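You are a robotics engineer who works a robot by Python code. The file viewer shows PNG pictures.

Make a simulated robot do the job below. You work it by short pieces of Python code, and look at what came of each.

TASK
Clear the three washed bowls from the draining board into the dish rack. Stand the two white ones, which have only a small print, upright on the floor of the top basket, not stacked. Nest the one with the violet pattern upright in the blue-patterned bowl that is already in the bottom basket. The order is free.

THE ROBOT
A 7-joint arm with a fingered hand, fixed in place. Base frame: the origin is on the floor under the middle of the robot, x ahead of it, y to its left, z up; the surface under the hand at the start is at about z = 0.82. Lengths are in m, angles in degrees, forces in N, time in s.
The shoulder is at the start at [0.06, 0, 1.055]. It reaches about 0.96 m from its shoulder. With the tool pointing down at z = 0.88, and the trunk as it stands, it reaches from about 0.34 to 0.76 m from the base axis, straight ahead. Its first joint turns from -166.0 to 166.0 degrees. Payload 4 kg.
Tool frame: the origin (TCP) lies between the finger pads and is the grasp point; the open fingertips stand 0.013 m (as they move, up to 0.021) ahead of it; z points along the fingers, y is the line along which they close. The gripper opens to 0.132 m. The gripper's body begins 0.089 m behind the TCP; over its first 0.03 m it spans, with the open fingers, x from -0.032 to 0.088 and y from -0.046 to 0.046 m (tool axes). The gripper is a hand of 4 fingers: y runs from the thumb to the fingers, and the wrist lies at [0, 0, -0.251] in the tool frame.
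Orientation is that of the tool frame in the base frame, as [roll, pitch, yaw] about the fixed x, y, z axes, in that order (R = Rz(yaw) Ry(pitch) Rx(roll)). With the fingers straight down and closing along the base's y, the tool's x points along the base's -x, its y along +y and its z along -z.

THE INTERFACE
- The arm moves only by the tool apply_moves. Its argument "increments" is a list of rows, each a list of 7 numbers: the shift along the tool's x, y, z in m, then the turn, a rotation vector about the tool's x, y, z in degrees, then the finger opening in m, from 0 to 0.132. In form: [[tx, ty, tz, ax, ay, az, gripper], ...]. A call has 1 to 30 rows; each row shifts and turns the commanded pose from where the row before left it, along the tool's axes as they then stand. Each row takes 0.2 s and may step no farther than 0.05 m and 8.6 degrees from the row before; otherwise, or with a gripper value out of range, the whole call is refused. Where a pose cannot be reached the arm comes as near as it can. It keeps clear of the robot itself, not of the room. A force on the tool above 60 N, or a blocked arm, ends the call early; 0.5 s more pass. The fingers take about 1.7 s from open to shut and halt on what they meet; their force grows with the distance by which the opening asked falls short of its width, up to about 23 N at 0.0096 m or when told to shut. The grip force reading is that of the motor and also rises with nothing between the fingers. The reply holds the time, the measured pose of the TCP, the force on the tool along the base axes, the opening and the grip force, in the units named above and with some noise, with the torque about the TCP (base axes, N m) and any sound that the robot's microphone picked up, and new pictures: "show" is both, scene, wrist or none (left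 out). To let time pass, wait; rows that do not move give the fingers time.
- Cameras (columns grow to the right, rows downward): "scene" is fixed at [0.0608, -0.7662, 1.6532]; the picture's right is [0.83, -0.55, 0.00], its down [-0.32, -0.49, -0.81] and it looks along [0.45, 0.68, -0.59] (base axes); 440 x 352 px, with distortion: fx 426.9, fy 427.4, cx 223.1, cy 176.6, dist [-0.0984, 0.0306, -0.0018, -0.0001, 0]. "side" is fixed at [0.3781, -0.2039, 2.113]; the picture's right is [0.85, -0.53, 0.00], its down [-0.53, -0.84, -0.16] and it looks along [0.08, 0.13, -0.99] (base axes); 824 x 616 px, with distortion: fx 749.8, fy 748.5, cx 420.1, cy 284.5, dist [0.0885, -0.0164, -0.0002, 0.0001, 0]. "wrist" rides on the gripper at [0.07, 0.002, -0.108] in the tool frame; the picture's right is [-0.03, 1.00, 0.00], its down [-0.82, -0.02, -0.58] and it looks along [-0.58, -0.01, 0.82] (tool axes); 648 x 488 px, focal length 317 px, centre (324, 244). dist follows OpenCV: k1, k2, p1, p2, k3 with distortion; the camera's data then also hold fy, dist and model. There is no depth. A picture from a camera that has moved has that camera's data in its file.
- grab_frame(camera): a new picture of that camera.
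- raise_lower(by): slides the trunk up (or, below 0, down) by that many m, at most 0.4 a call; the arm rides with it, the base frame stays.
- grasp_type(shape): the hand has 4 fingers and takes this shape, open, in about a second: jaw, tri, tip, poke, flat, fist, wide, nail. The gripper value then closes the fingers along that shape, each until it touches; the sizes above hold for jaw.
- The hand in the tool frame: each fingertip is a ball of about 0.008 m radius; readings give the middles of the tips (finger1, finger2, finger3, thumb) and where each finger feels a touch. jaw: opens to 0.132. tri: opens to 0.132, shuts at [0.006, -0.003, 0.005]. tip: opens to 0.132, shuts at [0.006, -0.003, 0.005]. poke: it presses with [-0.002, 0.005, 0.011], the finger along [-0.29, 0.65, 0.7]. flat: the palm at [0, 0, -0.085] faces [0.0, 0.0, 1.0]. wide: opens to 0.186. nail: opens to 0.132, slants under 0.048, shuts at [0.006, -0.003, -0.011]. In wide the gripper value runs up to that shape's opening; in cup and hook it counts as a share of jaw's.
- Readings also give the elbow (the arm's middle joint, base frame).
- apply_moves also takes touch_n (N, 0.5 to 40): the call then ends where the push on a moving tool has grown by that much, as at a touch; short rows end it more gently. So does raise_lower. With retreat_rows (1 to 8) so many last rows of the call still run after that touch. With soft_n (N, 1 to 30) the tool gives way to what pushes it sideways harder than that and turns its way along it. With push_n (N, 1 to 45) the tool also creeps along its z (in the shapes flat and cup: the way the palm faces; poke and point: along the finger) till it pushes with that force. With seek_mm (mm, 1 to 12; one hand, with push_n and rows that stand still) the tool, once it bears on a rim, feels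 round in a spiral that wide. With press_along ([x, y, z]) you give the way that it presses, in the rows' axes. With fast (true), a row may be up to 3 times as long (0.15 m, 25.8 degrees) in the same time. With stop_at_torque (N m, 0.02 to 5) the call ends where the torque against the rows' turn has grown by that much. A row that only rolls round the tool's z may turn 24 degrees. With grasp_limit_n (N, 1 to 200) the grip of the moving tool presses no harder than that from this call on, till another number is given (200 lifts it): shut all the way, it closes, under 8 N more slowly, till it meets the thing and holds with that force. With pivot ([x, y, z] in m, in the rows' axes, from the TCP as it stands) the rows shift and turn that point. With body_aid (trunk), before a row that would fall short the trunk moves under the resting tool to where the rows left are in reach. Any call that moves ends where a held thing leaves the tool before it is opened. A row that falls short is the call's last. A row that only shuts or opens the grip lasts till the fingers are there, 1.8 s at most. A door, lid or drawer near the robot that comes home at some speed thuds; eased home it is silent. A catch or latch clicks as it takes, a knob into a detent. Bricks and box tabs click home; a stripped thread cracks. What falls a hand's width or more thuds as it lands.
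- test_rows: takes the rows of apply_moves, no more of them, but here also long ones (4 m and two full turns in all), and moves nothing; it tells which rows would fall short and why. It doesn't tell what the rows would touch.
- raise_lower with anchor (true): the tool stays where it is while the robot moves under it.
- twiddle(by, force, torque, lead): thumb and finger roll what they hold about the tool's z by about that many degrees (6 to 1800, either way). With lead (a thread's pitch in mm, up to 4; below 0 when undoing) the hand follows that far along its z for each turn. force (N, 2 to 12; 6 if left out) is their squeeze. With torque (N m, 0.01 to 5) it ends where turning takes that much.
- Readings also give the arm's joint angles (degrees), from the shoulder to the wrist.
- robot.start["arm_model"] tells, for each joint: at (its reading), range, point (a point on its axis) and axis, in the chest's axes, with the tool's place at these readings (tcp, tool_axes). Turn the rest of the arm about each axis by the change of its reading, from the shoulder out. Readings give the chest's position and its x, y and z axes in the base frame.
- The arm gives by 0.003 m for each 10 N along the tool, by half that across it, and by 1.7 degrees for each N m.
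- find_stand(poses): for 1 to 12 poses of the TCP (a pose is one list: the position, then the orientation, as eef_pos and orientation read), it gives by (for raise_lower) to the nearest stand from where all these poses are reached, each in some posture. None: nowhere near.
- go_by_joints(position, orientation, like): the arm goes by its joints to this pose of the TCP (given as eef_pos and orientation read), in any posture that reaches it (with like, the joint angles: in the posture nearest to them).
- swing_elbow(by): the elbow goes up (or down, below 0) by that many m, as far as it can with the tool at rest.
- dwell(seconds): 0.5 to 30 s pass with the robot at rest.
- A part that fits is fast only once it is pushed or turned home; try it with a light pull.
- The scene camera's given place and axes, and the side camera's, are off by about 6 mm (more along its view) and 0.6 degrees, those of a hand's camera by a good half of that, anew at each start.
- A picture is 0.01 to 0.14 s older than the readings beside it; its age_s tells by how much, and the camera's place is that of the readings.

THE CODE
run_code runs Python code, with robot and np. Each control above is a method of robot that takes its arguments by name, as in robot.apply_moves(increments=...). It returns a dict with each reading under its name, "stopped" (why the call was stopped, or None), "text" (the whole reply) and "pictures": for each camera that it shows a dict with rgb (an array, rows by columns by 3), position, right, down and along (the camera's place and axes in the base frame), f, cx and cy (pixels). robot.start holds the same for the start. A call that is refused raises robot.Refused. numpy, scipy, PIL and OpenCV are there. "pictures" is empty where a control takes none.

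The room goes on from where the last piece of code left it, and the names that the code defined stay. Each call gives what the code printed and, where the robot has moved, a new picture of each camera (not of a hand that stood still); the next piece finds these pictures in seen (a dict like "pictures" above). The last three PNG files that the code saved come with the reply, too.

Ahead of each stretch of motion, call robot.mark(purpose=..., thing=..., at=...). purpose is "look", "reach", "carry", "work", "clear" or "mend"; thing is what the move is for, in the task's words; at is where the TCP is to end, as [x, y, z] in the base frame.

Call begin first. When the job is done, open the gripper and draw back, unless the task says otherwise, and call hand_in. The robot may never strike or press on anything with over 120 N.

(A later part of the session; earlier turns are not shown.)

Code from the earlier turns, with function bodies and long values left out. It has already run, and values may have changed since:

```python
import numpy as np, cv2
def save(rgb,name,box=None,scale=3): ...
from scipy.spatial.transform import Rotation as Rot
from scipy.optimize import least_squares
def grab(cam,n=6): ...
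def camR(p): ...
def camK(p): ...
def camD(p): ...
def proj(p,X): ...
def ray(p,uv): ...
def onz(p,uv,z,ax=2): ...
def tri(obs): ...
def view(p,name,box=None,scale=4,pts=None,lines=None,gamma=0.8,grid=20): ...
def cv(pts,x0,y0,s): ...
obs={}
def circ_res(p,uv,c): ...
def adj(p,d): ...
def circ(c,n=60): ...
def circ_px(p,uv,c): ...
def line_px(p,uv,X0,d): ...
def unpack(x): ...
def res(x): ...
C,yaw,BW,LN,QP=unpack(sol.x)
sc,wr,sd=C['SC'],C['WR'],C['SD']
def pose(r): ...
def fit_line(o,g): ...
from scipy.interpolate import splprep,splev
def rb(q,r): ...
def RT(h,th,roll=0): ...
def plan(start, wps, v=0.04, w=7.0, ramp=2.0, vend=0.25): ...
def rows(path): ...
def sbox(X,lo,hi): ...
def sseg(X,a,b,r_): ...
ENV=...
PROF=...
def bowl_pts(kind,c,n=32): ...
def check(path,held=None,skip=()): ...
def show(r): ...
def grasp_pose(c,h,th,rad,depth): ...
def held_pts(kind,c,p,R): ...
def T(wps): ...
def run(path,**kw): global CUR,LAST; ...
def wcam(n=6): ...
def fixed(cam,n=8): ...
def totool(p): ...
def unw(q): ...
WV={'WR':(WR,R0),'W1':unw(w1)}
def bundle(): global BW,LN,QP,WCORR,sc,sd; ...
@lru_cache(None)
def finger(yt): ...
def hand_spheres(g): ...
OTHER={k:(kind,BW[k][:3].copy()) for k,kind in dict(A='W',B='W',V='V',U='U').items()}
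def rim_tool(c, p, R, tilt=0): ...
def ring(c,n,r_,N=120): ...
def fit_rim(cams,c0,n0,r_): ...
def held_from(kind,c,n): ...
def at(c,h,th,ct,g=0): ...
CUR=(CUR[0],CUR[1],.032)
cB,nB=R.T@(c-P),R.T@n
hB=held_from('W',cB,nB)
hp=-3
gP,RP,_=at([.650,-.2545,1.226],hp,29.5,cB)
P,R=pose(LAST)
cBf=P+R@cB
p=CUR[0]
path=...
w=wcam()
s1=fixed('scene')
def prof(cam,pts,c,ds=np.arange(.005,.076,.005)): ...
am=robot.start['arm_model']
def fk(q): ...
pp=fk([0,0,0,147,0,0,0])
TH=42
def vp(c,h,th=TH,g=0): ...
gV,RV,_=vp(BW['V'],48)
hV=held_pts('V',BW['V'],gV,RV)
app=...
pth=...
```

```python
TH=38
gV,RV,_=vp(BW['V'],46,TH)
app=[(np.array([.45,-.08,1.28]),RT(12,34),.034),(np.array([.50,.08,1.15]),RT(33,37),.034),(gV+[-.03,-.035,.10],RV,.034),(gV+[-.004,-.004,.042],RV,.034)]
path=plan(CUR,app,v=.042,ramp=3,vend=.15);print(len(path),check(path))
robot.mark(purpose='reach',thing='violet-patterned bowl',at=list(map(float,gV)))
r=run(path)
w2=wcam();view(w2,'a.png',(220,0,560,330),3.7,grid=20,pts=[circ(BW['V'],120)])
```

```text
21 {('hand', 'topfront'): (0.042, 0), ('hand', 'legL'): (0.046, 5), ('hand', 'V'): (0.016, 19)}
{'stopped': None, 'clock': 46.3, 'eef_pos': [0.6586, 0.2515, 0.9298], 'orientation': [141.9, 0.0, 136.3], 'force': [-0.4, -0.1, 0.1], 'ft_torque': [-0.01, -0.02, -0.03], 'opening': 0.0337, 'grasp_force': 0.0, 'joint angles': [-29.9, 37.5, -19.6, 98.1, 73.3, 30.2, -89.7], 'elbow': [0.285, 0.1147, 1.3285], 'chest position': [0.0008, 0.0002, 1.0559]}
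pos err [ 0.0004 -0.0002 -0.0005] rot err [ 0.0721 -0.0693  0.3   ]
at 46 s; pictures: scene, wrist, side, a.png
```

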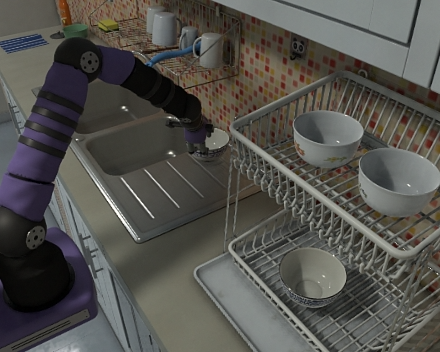

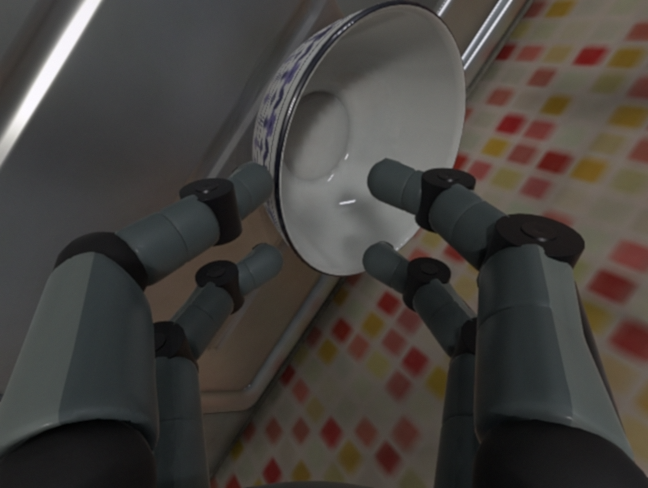

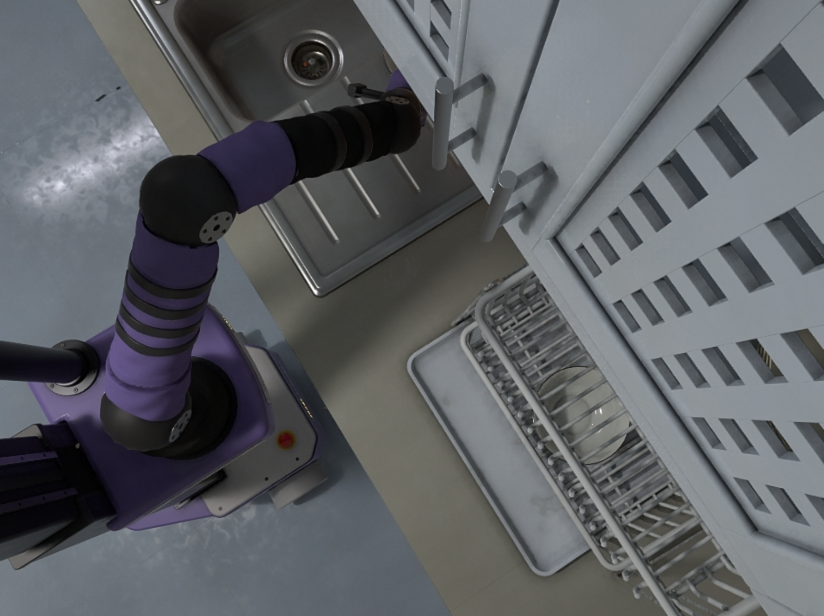

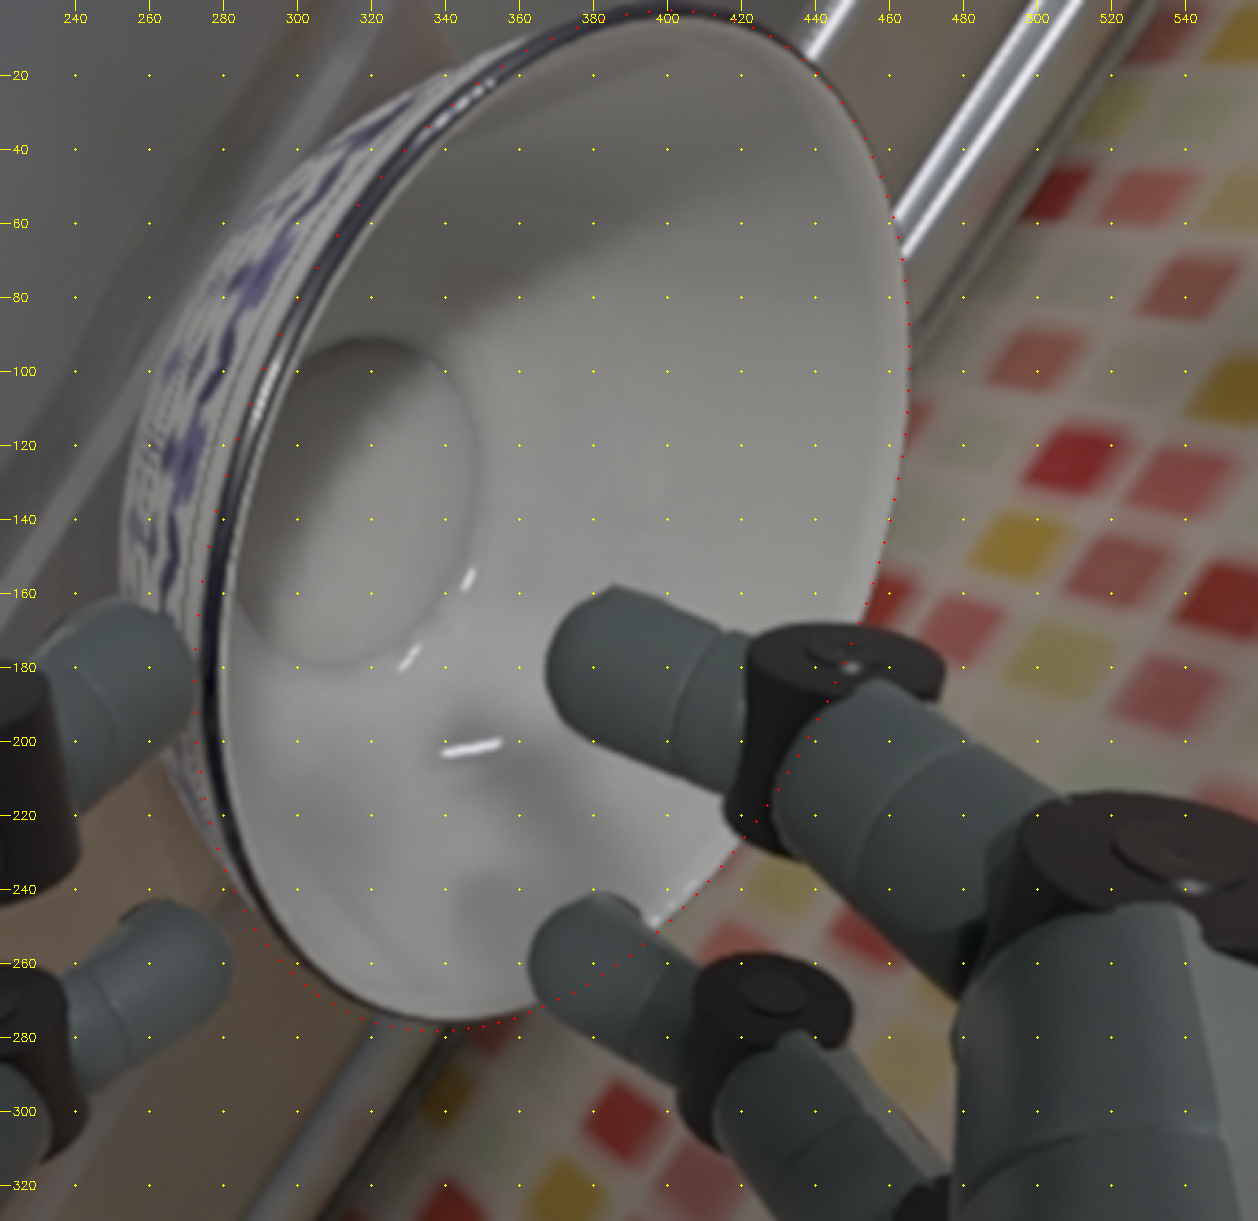

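```python
WV['W2']=unw(w2)
obs['V'].append(('W2',cv([(660,3),(570,18),(480,70),(400,145),(330,235),(270,345),(225,470),(203,600),(203,740),(225,850),(280,945),(370,1012),(460,1022),(740,845),(865,615),(900,470),(910,330),(890,200),(840,90),(760,22)],220,0,3.7)))
keepB=BW['B'];C=bundle();BW['B']=keepB
q=C['W2'];c=BW['V']
print(prof(q,cv([(520,35),(430,85),(330,150),(240,225),(175,320),(135,430),(120,540),(122,600)],220,0,3.7),c,np.arange(.004,.05,.004)))
ib=cv([(305,358),(370,336),(440,365),(480,460),(470,560),(410,640),(330,668),(260,635)],220,0,3.7)
s_=least_squares(lambda v:circ_px(q,ib,np.array([c[0],c[1],v[0],v[1]])),[.84,.03]);print('inner bottom',s_.x,s_.fun.round(1))
cU=BW['U']
ibU=cv([(365,640),(400,570),(500,540),(600,570),(670,640),(688,700)],265,235,12)
s_=least_squares(lambda v:circ_px(sc,ibU,np.array([cU[0],cU[1],v[0],v[1]])),[.86,.03]);print('U inner bottom',s_.x,s_.fun.round(1))
s_=least_squares(lambda v:circ_px(sc,ibU,np.array([cU[0],cU[1],v[0],v[1]])),[.86,.03])
print(prof(sc,cv([(185,530),(215,620),(280,720),(370,810),(480,862),(590,878),(700,865),(820,810),(920,700)],265,235,12),cU))
```

```text
0.653112555630288
[[ 1.4427  1.1745  0.8006 -0.2886  0.4099 -0.3678]
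 [ 0.3692  0.6672  3.3944  0.2061  0.0092 -0.1481]
 [-1.5473  0.5397  5.4158 -0.0123  0.1961 -0.1284]
 [ 0.4832  0.3979 -0.0989  0.1502 -0.0908  0.059 ]
 [-0.4265  0.2517 -0.0699  0.0602  0.0798  0.0217]
 [ 0.1229 -0.3541  0.0956  0.0126  0.0418 -0.0427]]
{'A': array([0.5606, 0.1592, 0.8971, 0.0707]), 'B': array([0.5553, 0.304 , 0.8953, 0.0707]), 'V': array([0.7102, 0.3063, 0.8957, 0.0746]), 'U': array([ 0.5823, -0.3461,  0.9198,  0.076 ])}
{'topfront': array([0.4908, 1.2197]), 'botfront': array([0.4903, 0.8718]), 'tray': array([0.3923, 0.8324]), 'cup': array([0.5307, 1.4398]), 'counter': array([0.2404, 0.8089])}
{'stain': array([ 0.4193, -0.2157,  0.8202]), 'foot': array([ 0.4998, -0.1108,  0.823 ]), 'ridge2': array([0.4936, 0.1227, 0.8199]), 'sinkc': array([0.3269, 0.0553, 0.8175])}
[74.4, 73.4, 72.4, 71.2, 70.1, 68.9, 67.7, 66.4, 65.1, 63.8, 62.0, 59.9]
inner bottom [0.8304 0.0307] [-0.2  0.2  0.4  0.5 -0.9 -0.1  0.1 -0.3]
U inner bottom [0.8516 0.0318] [-0.6 -1.1 -0.5  0.4  1.   0.8]
[77.0, 75.4, 74.0, 72.9, 71.6, 69.7, 67.5, 65.0, 62.4, 59.8, 57.0, 54.0, 50.2, 46.3, 42.4]
at 46 s; pictures: none, as the robot has not moved
```

```python
OTHER['V']=('V',BW['V'][:3].copy());OTHER['U']=('U',BW['U'][:3].copy())
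PROF['V']=[(0,.0746),(.01,.0728),(.02,.070),(.03,.067),(.04,.0638),(.05,.0585),(.06,.050),(.068,.038),(.0757,.031)]
gV,RV=grasp_pose(BW['V'],46,38,.0708,.009)
path=plan(CUR,[(gV,RV,.034)],v=.016);print(len(path),check(path))
robot.mark(purpose='reach',thing='violet-patterned bowl',at=list(map(float,gV)))
r=run(path+[(gV,RV,0.),(gV,RV,0.)]);print(r['fingertips'],r.get('touch'))
P,R=pose(LAST)
w=wcam();view(w,'a.png',(260,0,620,380),3.3,grid=20,pts=[circ(BW['V'],120)])
```

```text
6 {('hand', 'V'): (0.009, 1), ('hand', 'counter'): (0.038, 4)}
{'stopped': None, 'clock': 50.1, 'eef_pos': [0.6609, 0.2541, 0.8869], 'orientation': [142.4, -0.1, 136.1], 'force': [0.3, 0.0, 0.5], 'ft_torque': [-0.13, 0.16, -0.01], 'opening': 0.0004, 'grasp_force': 16.6, 'joint angles': [-28.4, 41.8, -17.1, 98.3, 80.7, 27.9, -97.7], 'elbow': [0.3031, 0.1198, 1.3069], 'chest position': [0.0008, 0.0003, 1.0551]}
pos err [-0.0001 -0.0012  0.0002] rot err [-0.2186  0.3496  0.1003]
[[0.0177, 0.0092, 0.0046], [-0.018, 0.0078, 0.0037], [-0.0182, -0.0083, 0.0051], [0.0183, -0.0066, 0.0033]] [[0.02, 0.0041, 0.0033], [-0.0194, 0.0035, 0.0028], [-0.0156, -0.0053, 0.0109], [0.0168, -0.001, 0.0056]]
at 50 s; pictures: scene, wrist, side, a.png
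```

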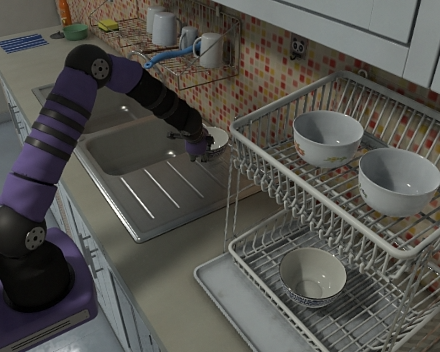

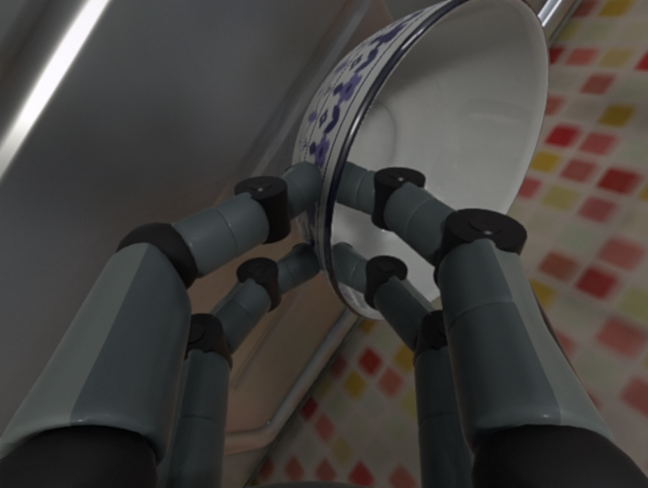

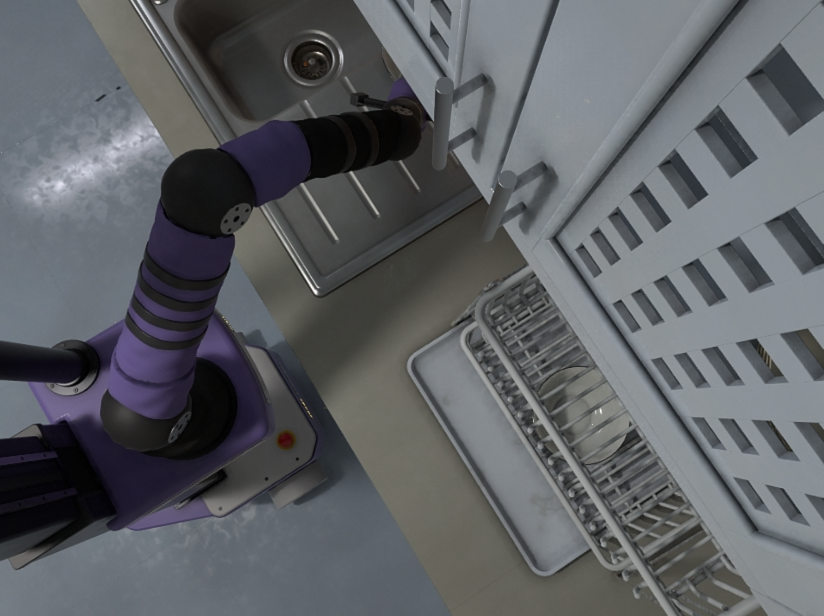

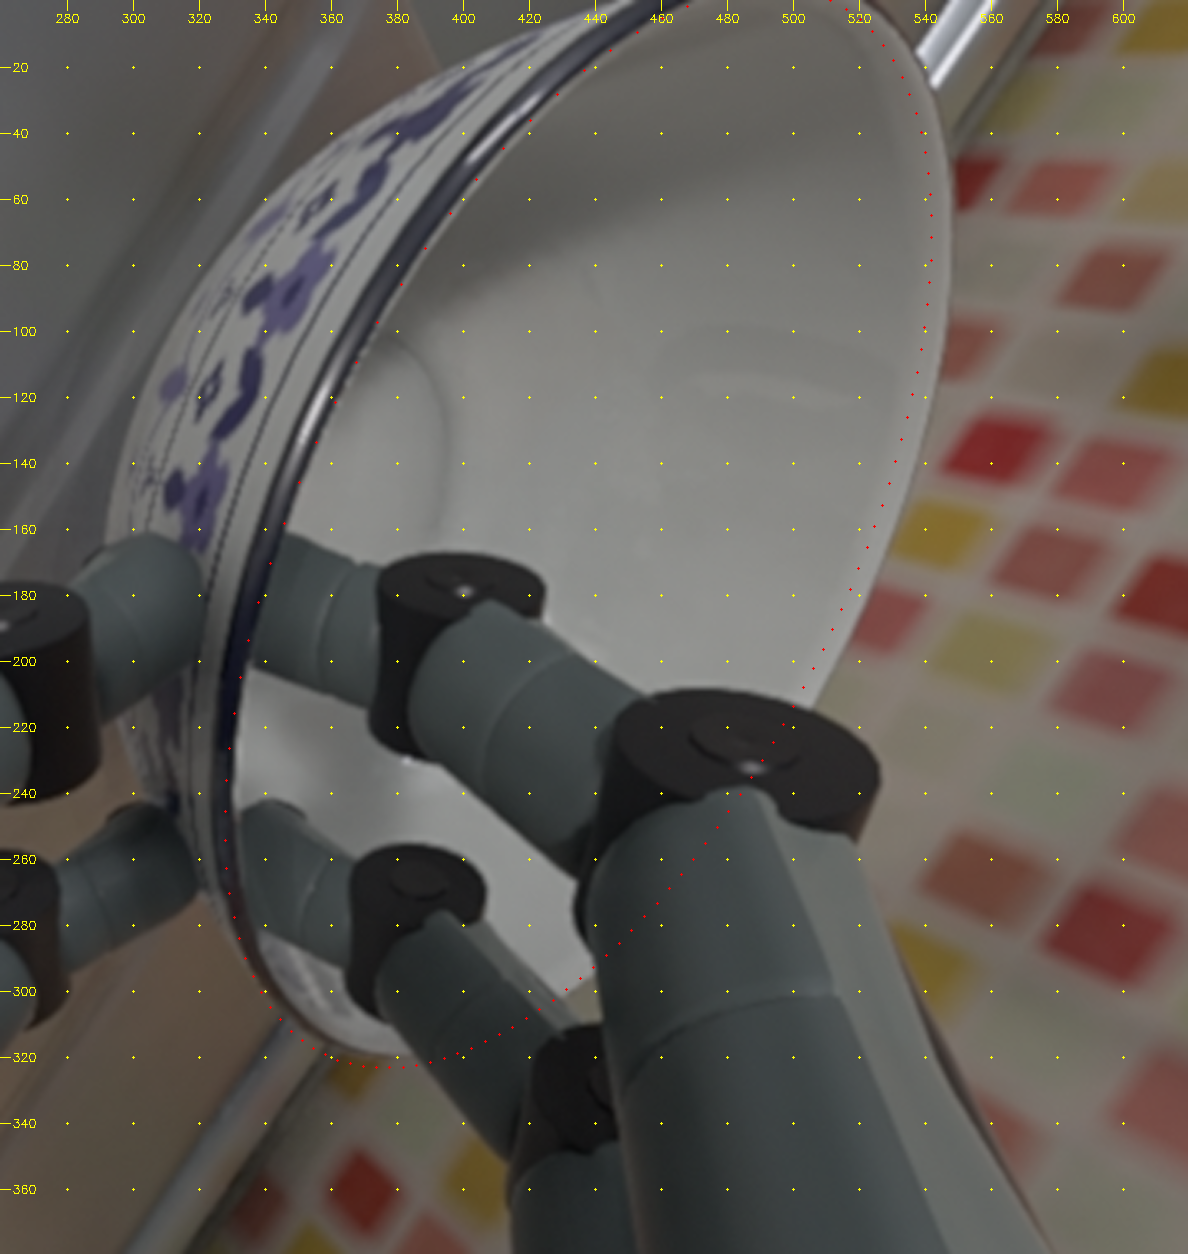

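```python
hV=held_pts('V',BW['V'],gV,RV);cV,nV=rim_tool(BW['V'],gV,RV)
path=plan(CUR,[(gV+[-.002,-.002,.018],RV,0),(gV+[-.025,-.025,.05],RV,0)],v=.022);print(len(path),check(path,hV,skip='V'))
robot.mark(purpose='carry',thing='violet-patterned bowl',at=list(map(float,path[-1][0])))
r=run(path);print(r['fingertips'],r.get('touch'))
P,R=pose(LAST)
w=wcam();view(w,'a.png',(260,0,620,380),3.3,grid=20,pts=[ring(P+R@cV,R@nV,.0746)])
```

```text
6 {('hand', 'counter'): (0.046, 0), ('bowl', 'counter'): (0.003, 0)}
{'stopped': None, 'clock': 52.2, 'eef_pos': [0.6349, 0.2315, 0.9348], 'orientation': [142.2, -0.1, 136.1], 'force': [-0.2, 0.4, -3.3], 'ft_torque': [-0.16, 0.13, 0.01], 'opening': 0.0004, 'grasp_force': 23.0, 'joint angles': [-28.7, 33.5, -19.2, 104.3, 75.2, 29.7, -94.4], 'elbow': [0.2712, 0.101, 1.3417], 'chest position': [0.0009, 0.0004, 1.0551]}
pos err [-0.0011  0.0012 -0.0019] rot err [-0.0746  0.2108  0.1002]
[[0.0176, 0.0075, 0.0047], [-0.0182, 0.0067, 0.0047], [-0.0182, -0.0083, 0.0051], [0.019, -0.0048, 0.0037]] [[0.0202, 0.004, 0.003], [-0.02, 0.0028, 0.0035], [-0.0147, -0.0046, 0.01], [0.0168, -0.0007, 0.0054]]
at 52 s; pictures: scene, wrist, side, a.png
```

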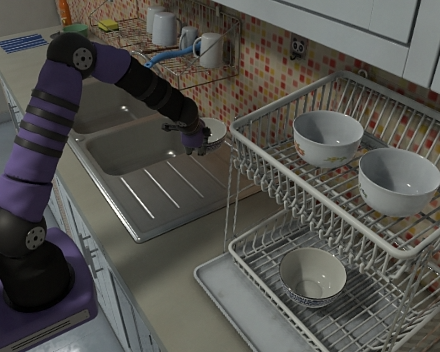

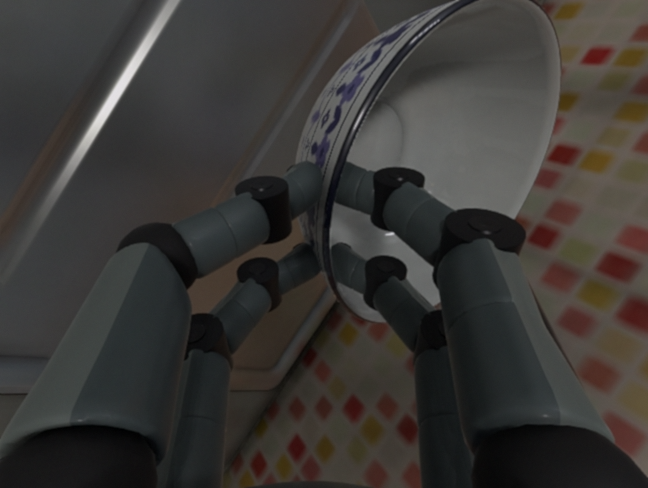

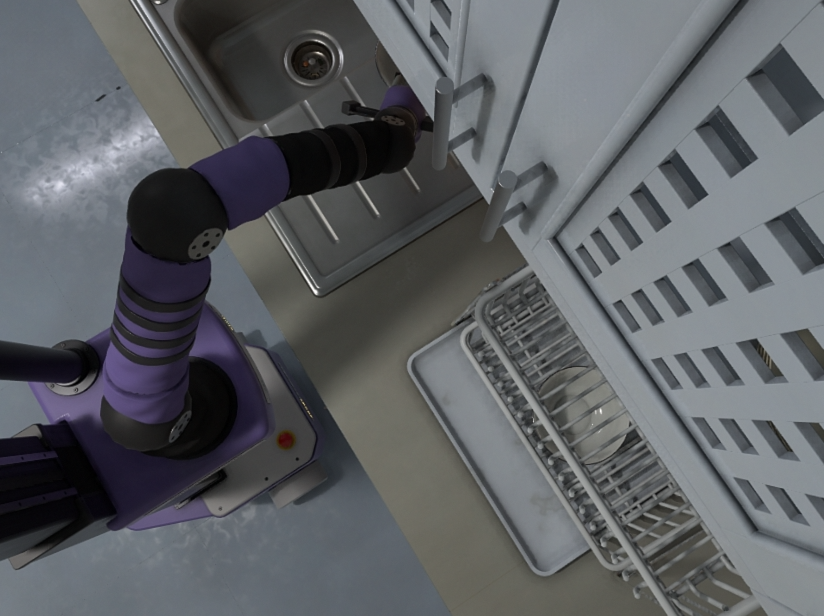

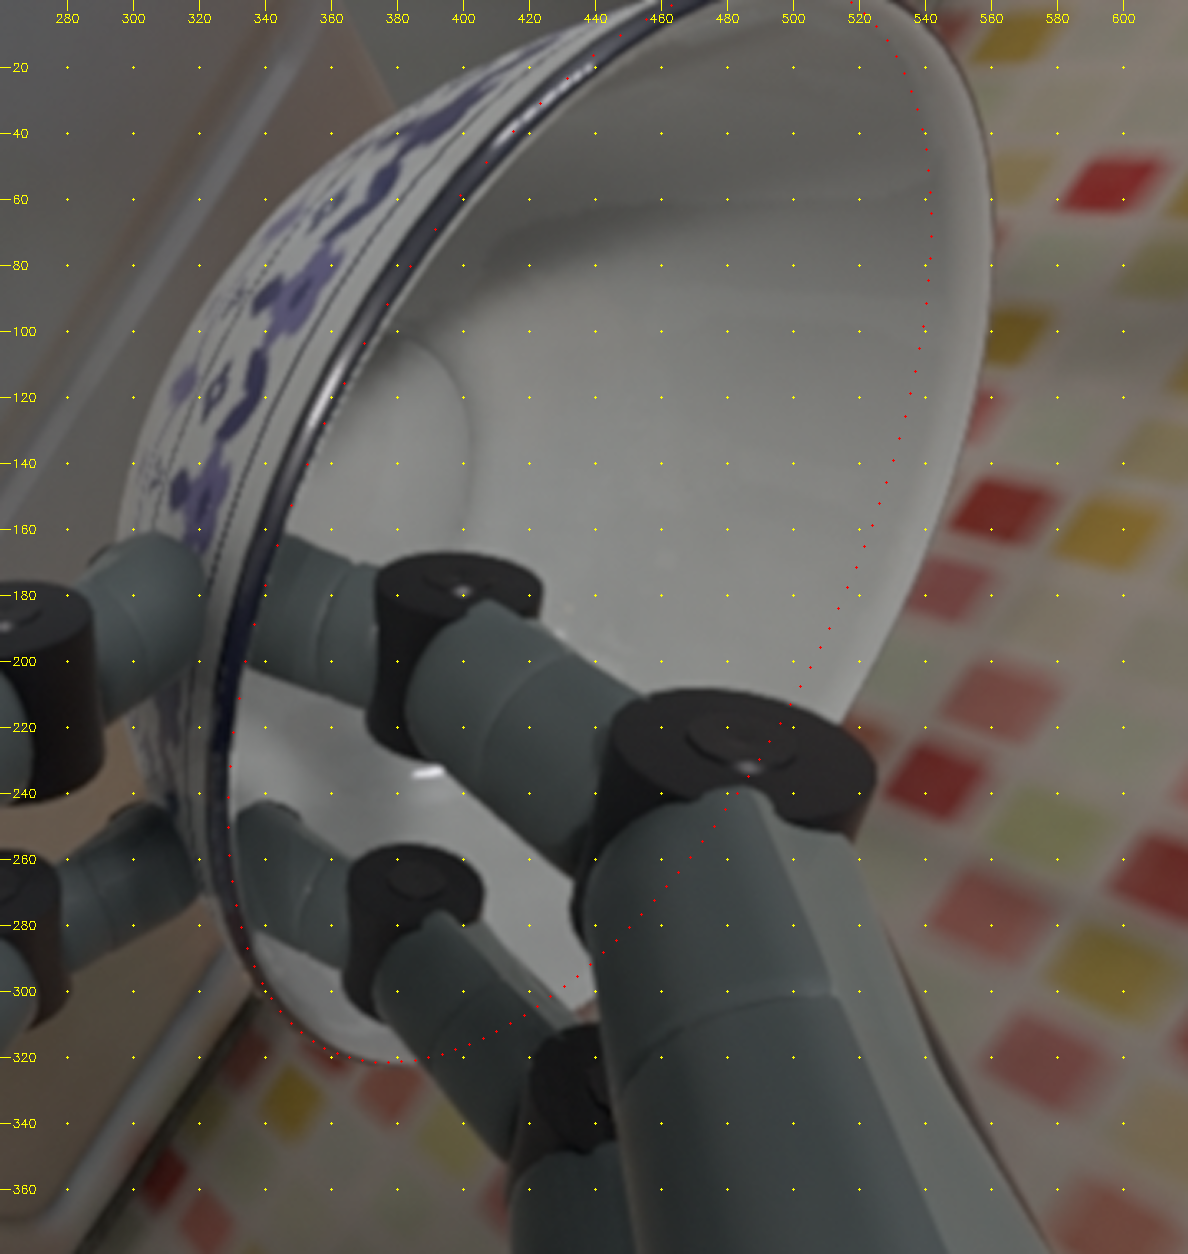

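```python
uw=cv([(680,3),(580,65),(480,150),(400,245),(330,365),(275,490),(230,620),(209,760),(210,880),(245,975),(310,1045),(385,1066),(595,1000),(840,720),(905,610),(955,480),(988,340),(995,220),(975,110),(930,30)],260,0,3.3)
c,n=fit_rim([(w,uw)],P+R@cV,R@nV,.0746);cV,nV=R.T@(c-P),R.T@n;print(cV,nV,'level at lean',np.degrees(np.arctan2(nV[1],-nV[2])))
hV=held_from('V',cV,nV);U=BW['U']
ENV['hooks']=lambda X:sbox(X,[.472,-.56,1.148],[.51,-.15,1.176]);ENV['topfloor']=lambda X:sbox(X,[.51,-.56,1.138],[.8,-.15,1.152])
def vp(c,h,th): return at(c,h,th,cV)
wps=[vp([.55,.13,1.02],46,37),vp([.42,-.02,1.075],44,37),vp([.39,-.14,1.08],33,37),vp([.44,-.28,1.045],12,38),vp([.525,-.34,1.017],1,38),vp([.565,U[1],1.002],0,37)]
path=plan(CUR,wps,v=.034,w=6,ramp=3,vend=.15);print(len(path),check(path,hV,skip='V'))
Wp=np.array([p-.251*R[:,2] for p,R,g in path]);print('min dist',np.linalg.norm(Wp-[.06,0,1.055],axis=1).min().round(3))
print(robot.test_rows(increments=rows(path))['text'])
for th in(34,32,30):
    fin=plan(path[-1],[vp([U[0]-.003,U[1],.975],0,(th+37)/2),vp([U[0],U[1],.945],0,th)],v=.015);print(th,check(fin,hV,skip='V'))
```

```text
rim centre [0.683  0.2817 0.9477] normal [-0.0672 -0.0577  0.9961] tilt 5.1 rms 0.65
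[0.0002 0.0629 0.0324] [ 0.0101  0.5408 -0.8411] level at lean 32.73980816536412
29 {('bowl', 'legL'): (0.026, 16), ('bowl', 'U'): (0.016, 25), ('hand', 'hooks'): (0.031, 27), ('hand', 'topfront'): (0.04, 27)}
min dist 0.334
every row is in reach
fingertips at the last pose, as now bent (base frame): [[0.504, -0.329, 0.989], [0.503, -0.365, 0.989], [0.492, -0.365, 0.98], [0.493, -0.328, 0.982]]
34 {('hand', 'topfront'): (0.04, 0), ('hand', 'hooks'): (0.031, 0), ('bowl', 'U'): (0.007, 5), ('hand', 'U'): (-0.001, 5), ('bowl', 'botfront'): (0.03, 5), ('hand', 'botfront'): (0.035, 5), ('bowl', 'counter'): (0.049, 5)}
32 {('hand', 'topfront'): (0.039, 2), ('hand', 'hooks'): (0.029, 2), ('bowl', 'U'): (0.008, 5), ('hand', 'U'): (0.002, 5), ('bowl', 'botfront'): (0.029, 5), ('hand', 'botfront'): (0.038, 5), ('bowl', 'counter'): (0.049, 5)}
30 {('hand', 'topfront'): (0.035, 2), ('hand', 'hooks'): (0.025, 5), ('bowl', 'U'): (0.007, 5), ('hand', 'U'): (0.004, 5), ('hand', 'topfloor'): (0.049, 1), ('bowl', 'botfront'): (0.029, 5), ('hand', 'botfront'): (0.042, 5), ('bowl', 'counter'): (0.048, 5)}
at 52 s; pictures: scene, wrist, side
```

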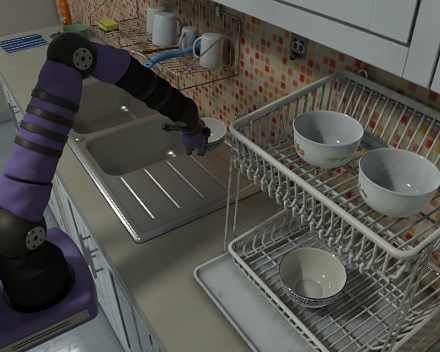

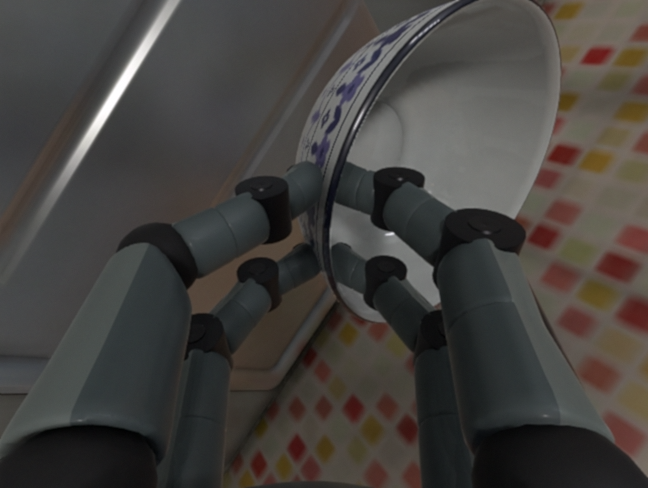

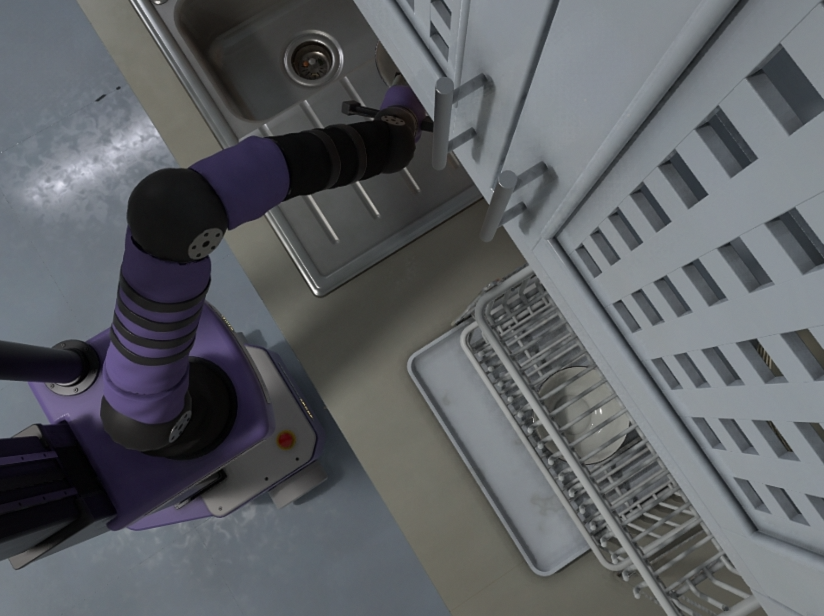

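```python
robot.mark(purpose='carry',thing='violet-patterned bowl',at=list(map(float,vp([U[0],U[1],.945],0,31)[0])))
r=run(path);print(r['fingertips'],r.get('touch'))
P,R=pose(LAST)
w=wcam();view(w,'a.png',(200,0,620,380),3,grid=20,pts=[ring(P+R@cV,R@nV,.0746),circ(U,120)])
s1=fixed('scene');view(s1,'b.png',(220,150,400,330),6,grid=10,pts=[ring(P+R@cV,R@nV,.0746,60),circ(U)])
```

```text
{'stopped': None, 'clock': 58.2, 'eef_pos': [0.4958, -0.3468, 0.9895], 'orientation': [142.8, -0.3, 90.0], 'force': [-0.6, 0.1, -3.9], 'ft_torque': [0.0, 0.25, 0.05], 'opening': 0.0004, 'grasp_force': 22.3, 'joint angles': [8.5, 33.6, -56.3, 109.2, 78.6, 58.1, -105.7], 'elbow': [0.2749, -0.0672, 1.3531], 'chest position': [0.0002, -0.0002, 1.0551]}
pos err [ 0.0006 -0.0006 -0.0006] rot err [ 0.3    -0.2    -0.0005]
[[0.0176, 0.0075, 0.0047], [-0.0179, 0.0072, 0.0038], [-0.0182, -0.0083, 0.0051], [0.0178, -0.0053, 0.0039]] [[0.0209, 0.0039, 0.0045], [-0.0198, 0.0026, 0.0031], [-0.0155, -0.0036, 0.0088], [0.0172, -0.0008, 0.0053]]
at 58 s; pictures: scene, wrist, side, a.png, b.png
```

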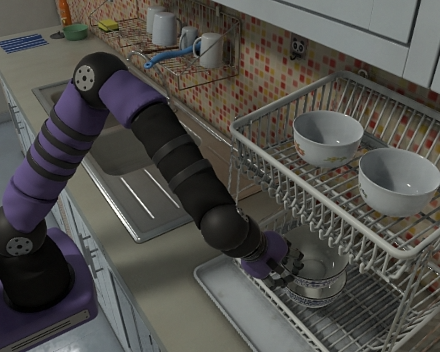

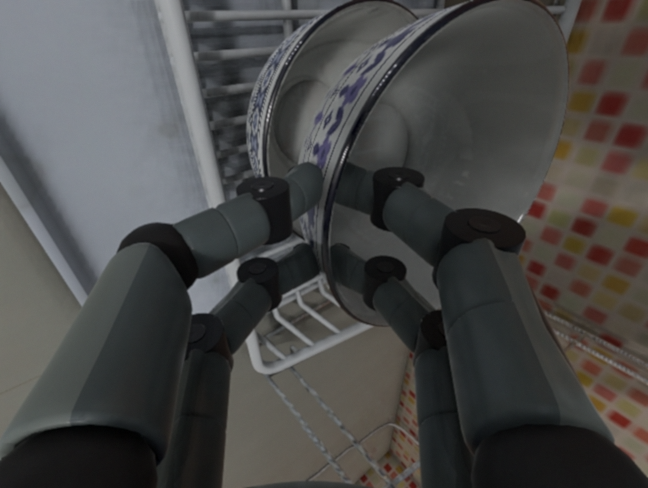

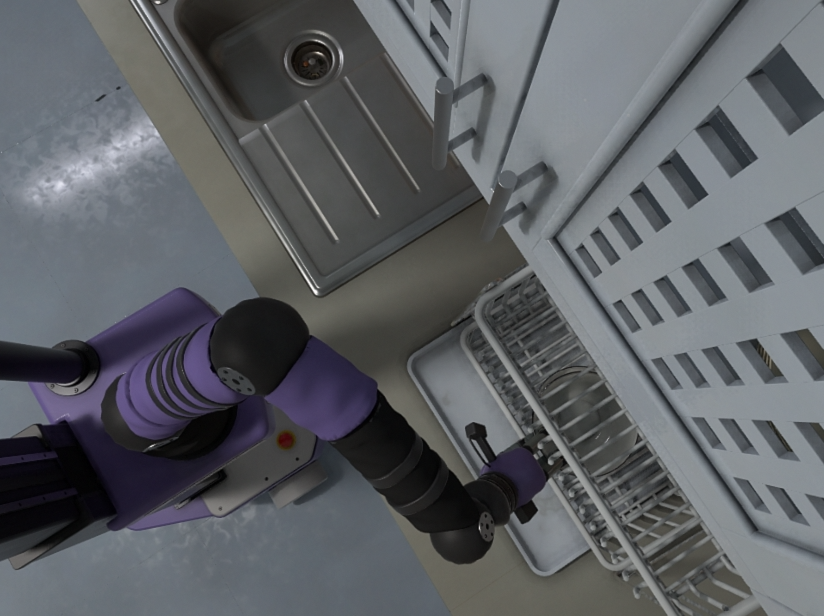

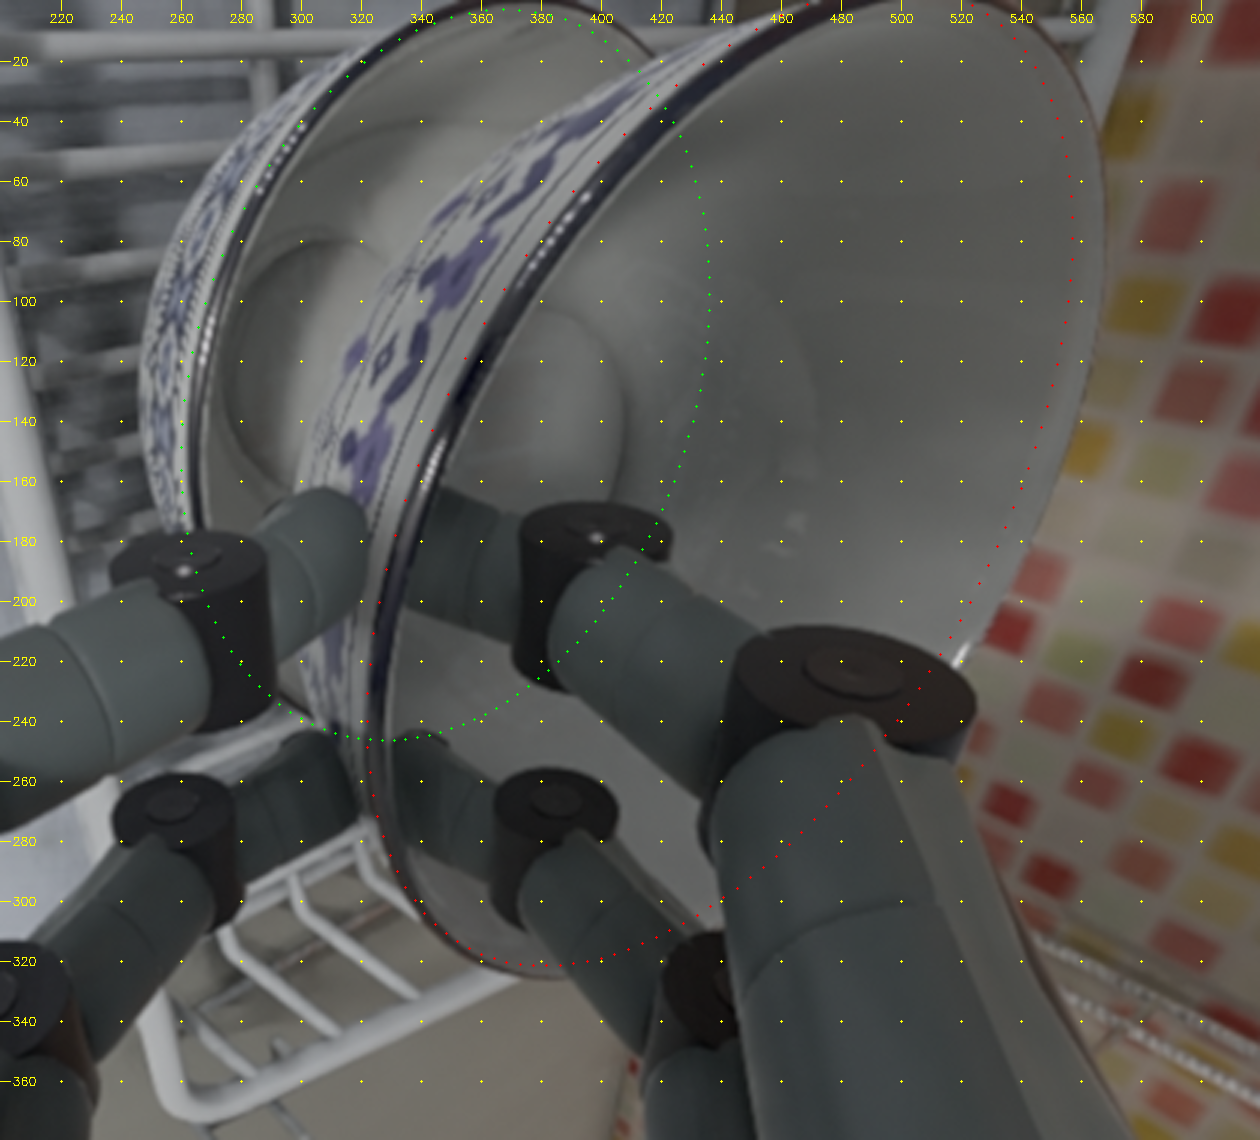

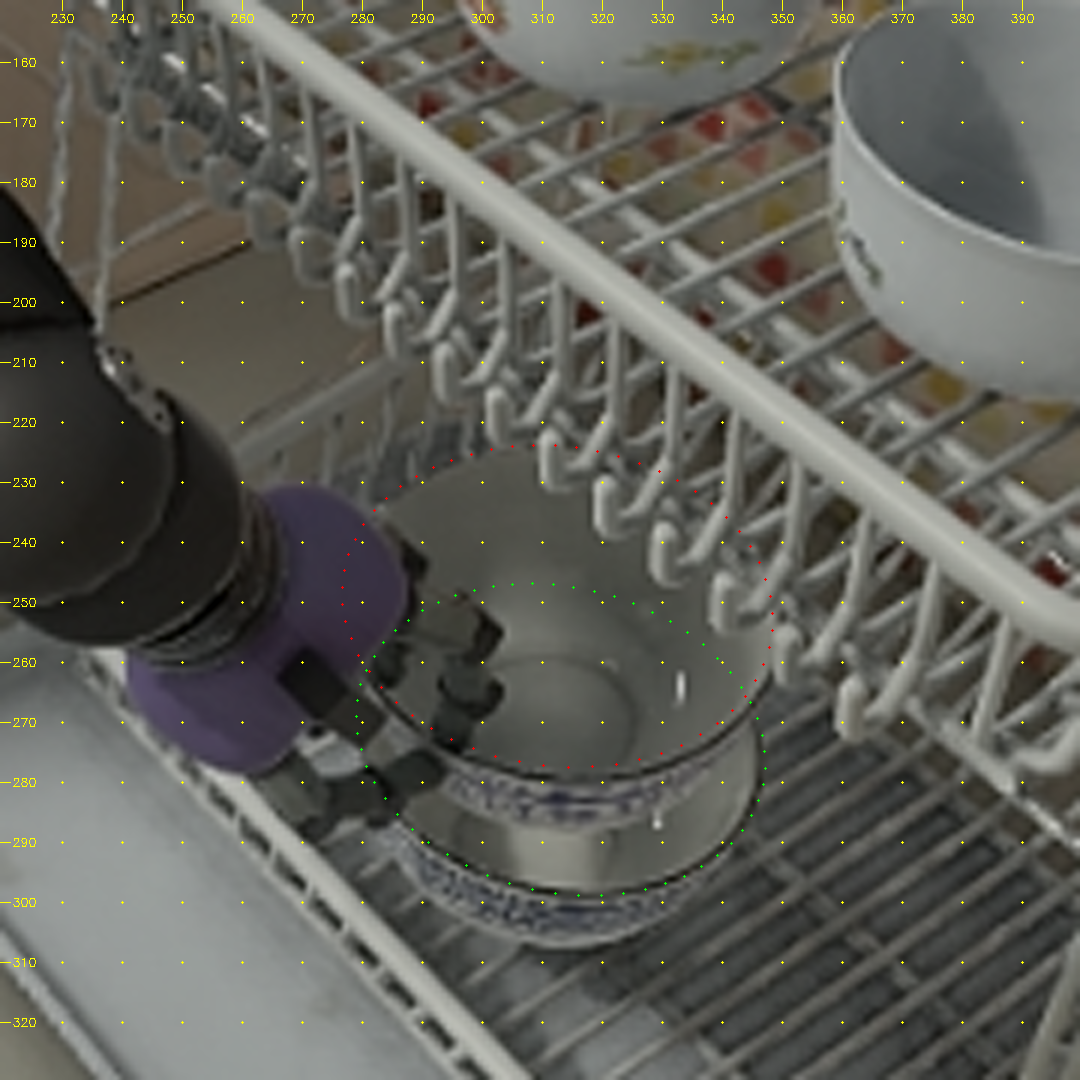

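```python
uw=cv([(810,4),(720,55),(630,130),(545,225),(480,330),(425,455),(385,580),(368,700),(368,800),(400,895),(470,955),(560,978),(700,938),(955,672),(1020,560),(1075,420),(1105,260),(1100,140),(1060,50)],200,0,3)
us=cv([(385,700),(450,755),(560,781),(660,765),(735,718),(770,660),(420,490),(480,455)],220,150,6)
c,n=fit_rim([(w,uw),(s1,us)],P+R@cV,R@nV,.0746)
c1,n1=fit_rim([(w,uw)],P+R@cV,R@nV,.0746)
cV2,nV2=R.T@(c-P),R.T@n;print(cV2,nV2,'level at lean',np.degrees(np.arctan2(nV2[1],-nV2[2])))
uu=cv([(450,4),(380,45),(310,105),(250,190),(207,300),(188,420),(190,520),(290,702),(620,18),(655,52)],200,0,3)
s_=least_squares(lambda v:circ_px(w,uu,np.r_[v,.076]),U[:3]);print('U by wrist',s_.x,s_.fun.round(1))
s_=least_squares(lambda v:np.r_[circ_px(w,uu,np.r_[v,.076])/1.5,circ_px(sc,obs['U'][0][1],np.r_[v,.076])],U[:3]);print('U both',s_.x,U)
print(prof(w,cv([(350,48),(290,100),(230,155),(175,235),(147,320),(139,400),(148,480),(162,530)],200,0,3),np.r_[s_.x],np.arange(.004,.05,.004)))
```

```text
rim centre [ 0.5637 -0.3462  1.0053] normal [-0.1058  0.0041  0.9944] tilt 6.1 rms 1.49
rim centre [ 0.5636 -0.3461  1.0055] normal [-0.1032  0.0058  0.9946] tilt 5.9 rms 0.85
[0.0006 0.0636 0.0285] [ 0.0093  0.5169 -0.856 ] level at lean 31.125353241920553
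U by wrist [ 0.5817 -0.3435  0.9241] [ 0.9  1.7 -0.1 -1.1 -0.8 -0.1 -0.7  1.1 -0.9 -0.4]
U both [ 0.5835 -0.3438  0.9207] [ 0.5823 -0.3461  0.9198  0.076 ]
[76.2, 74.9, 73.6, 72.3, 71.0, 69.7, 68.4, 67.1, 65.8, 64.5, 63.0, 61.5]
at 58 s; pictures: none, as the robot has not moved
```

```python
U=np.array([.583,-.345,.9205,.076]);OTHER['U']=('U',U[:3]);cV=cV2;nV=nV2;hV=held_from('V',cV,nV)
for z in(.948,.945,.943,.941):
    e=vp([U[0]+.0005,U[1],z],0,29.5);print(z,e[0],check([e,e],hV,skip='V'),check([(e[0],e[1],.02)]*2,skip='V')[('hand','U')])
path=plan(CUR,[vp([U[0]-.003,U[1],.978],0,33.5),vp([U[0]+.0005,U[1],.955],0,30)],v=.016);print(len(path),check(path,hV,skip='V'))
e=vp([U[0]+.0005,U[1],.944],0,29.5)
robot.mark(purpose='carry',thing='violet-patterned bowl',at=list(map(float,e[0])))
r=run(path)
path=plan(CUR,[e],v=.004,ramp=.5,vend=.6)
r=run(path,touch_n=1.8)
P,R=pose(LAST)
w=wcam();view(w,'a.png',(200,0,620,380),3,grid=20,pts=[ring(P+R@cV,R@nV,.0746),circ(U,120)])
s1=fixed('scene');view(s1,'b.png',(240,220,370,330),9,grid=10,pts=[ring(P+R@cV,R@nV,.0746,60),circ(U)])
```

```text
0.948 [ 0.5141 -0.3456  0.9414] {('hand', 'topfront'): (0.032, 0), ('hand', 'hooks'): (0.022, 0), ('hand', 'topfloor'): (0.049, 0), ('hand', 'botfront'): (0.042, 0), ('hand', 'U'): (0.003, 0), ('bowl', 'botfront'): (0.032, 0), ('bowl', 'U'): (0.008, 0)} (0.003, 0)
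0.945 [ 0.5141 -0.3456  0.9384] {('hand', 'topfront'): (0.034, 0), ('hand', 'hooks'): (0.023, 0), ('hand', 'botfront'): (0.039, 0), ('hand', 'U'): (0.0, 0), ('bowl', 'counter'): (0.048, 0), ('bowl', 'botfront'): (0.03, 0), ('bowl', 'U'): (0.007, 0)} (0.001, 0)
0.943 [ 0.5141 -0.3456  0.9364] {('hand', 'topfront'): (0.035, 0), ('hand', 'hooks'): (0.024, 0), ('hand', 'botfront'): (0.037, 0), ('hand', 'U'): (-0.002, 0), ('bowl', 'counter'): (0.046, 0), ('bowl', 'botfront'): (0.029, 0), ('bowl', 'U'): (0.006, 0)} (0.001, 0)
0.941 [ 0.5141 -0.3456  0.9344] {('hand', 'topfront'): (0.035, 0), ('hand', 'hooks'): (0.025, 0), ('hand', 'botfront'): (0.035, 0), ('hand', 'U'): (-0.003, 0), ('bowl', 'counter'): (0.044, 0), ('bowl', 'botfront'): (0.028, 0), ('bowl', 'U'): (0.006, 0)} (0.0, 0)
6 {('hand', 'topfront'): (0.03, 4), ('hand', 'hooks'): (0.02, 4), ('bowl', 'U'): (0.01, 4), ('hand', 'U'): (0.009, 4), ('hand', 'topfloor'): (0.048, 4), ('bowl', 'botfront'): (0.036, 4), ('hand', 'botfront'): (0.048, 4)}
{'stopped': None, 'clock': 59.7, 'eef_pos': [0.5124, -0.346, 0.9471], 'orientation': [149.8, -0.1, 90.2], 'force': [-0.5, 0.8, -3.0], 'ft_torque': [-0.01, 0.14, 0.06], 'opening': 0.0004, 'grasp_force': 23.1, 'joint angles': [7.0, 40.9, -56.0, 104.6, 76.5, 57.1, -100.3], 'elbow': [0.3108, -0.0619, 1.3195], 'chest position': [0.0004, 0.0013, 1.0557]}
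pos err [-0.0018 -0.0004 -0.0007] rot err [ 0.1003 -0.1998  0.1998]
{'stopped': "stopped in row 3: the force on the tool changed by as much as was asked; the commanded pose now lies on the row's line, as far along as the tool got", 'clock': 61.0, 'eef_pos': [0.514, -0.3455, 0.9399], 'orientation': [150.3, 0.1, 90.2], 'force': [-0.8, 0.6, -1.4], 'ft_torque': [-0.02, 0.2, -0.02], 'opening': 0.0004, 'grasp_force': 22.8, 'joint angles': [7.3, 41.6, -55.3, 104.7, 77.0, 56.6, -100.9], 'elbow': [0.314, -0.0616, 1.3163], 'chest position': [0.0004, 0.0013, 1.0557]}
clock: 61.0
eef_pos: [0.514, -0.3455, 0.9399]
orientation: [150.3, 0.1, 90.2]
force: [-0.8, 0.6, -1.4]
ft_torque: [-0.02, 0.2, -0.02]
opening: 0.0004
grasp_force: 22.8
shape: jaw
fingertips: [[0.0176, 0.0075, 0.0047], [-0.0179, 0.0072, 0.0038], [-0.0174, -0.0073, 0.0046], [0.0178, -0.0053, 0.0039]]
touch: [[0.0205, 0.0044, 0.0037], [-0.0201, 0.0027, 0.002], [-0.0168, -0.0047, 0.0091], [0.0169, -0.0008, 0.005]]
joint angles: [7.3, 41.6, -55.3, 104.7, 77.0, 56.6, -100.9]
elbow: [0.314, -0.0616, 1.3163]
joints allow a turn about the tool's z of: [270.0, -70.0]
trunk travel left (down, up): [-0.501, 0.089]
chest position: [0.0004, 0.0013, 1.0557]
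chest axes: [[1.0, -0.0001, -0.0002], [0.0001, 1.0, 0.0], [0.0002, 0.0, 1.0]]
stopped in row 3: the force on the tool changed by as much as was asked; the commanded pose now lies on the row's line, as far along as the tool got
pos err [-0.0001  0.0001  0.0025] rot err [-0.0997 -0.2002  0.2002]
at 61 s; pictures: scene, wrist, side, a.png, b.png
```

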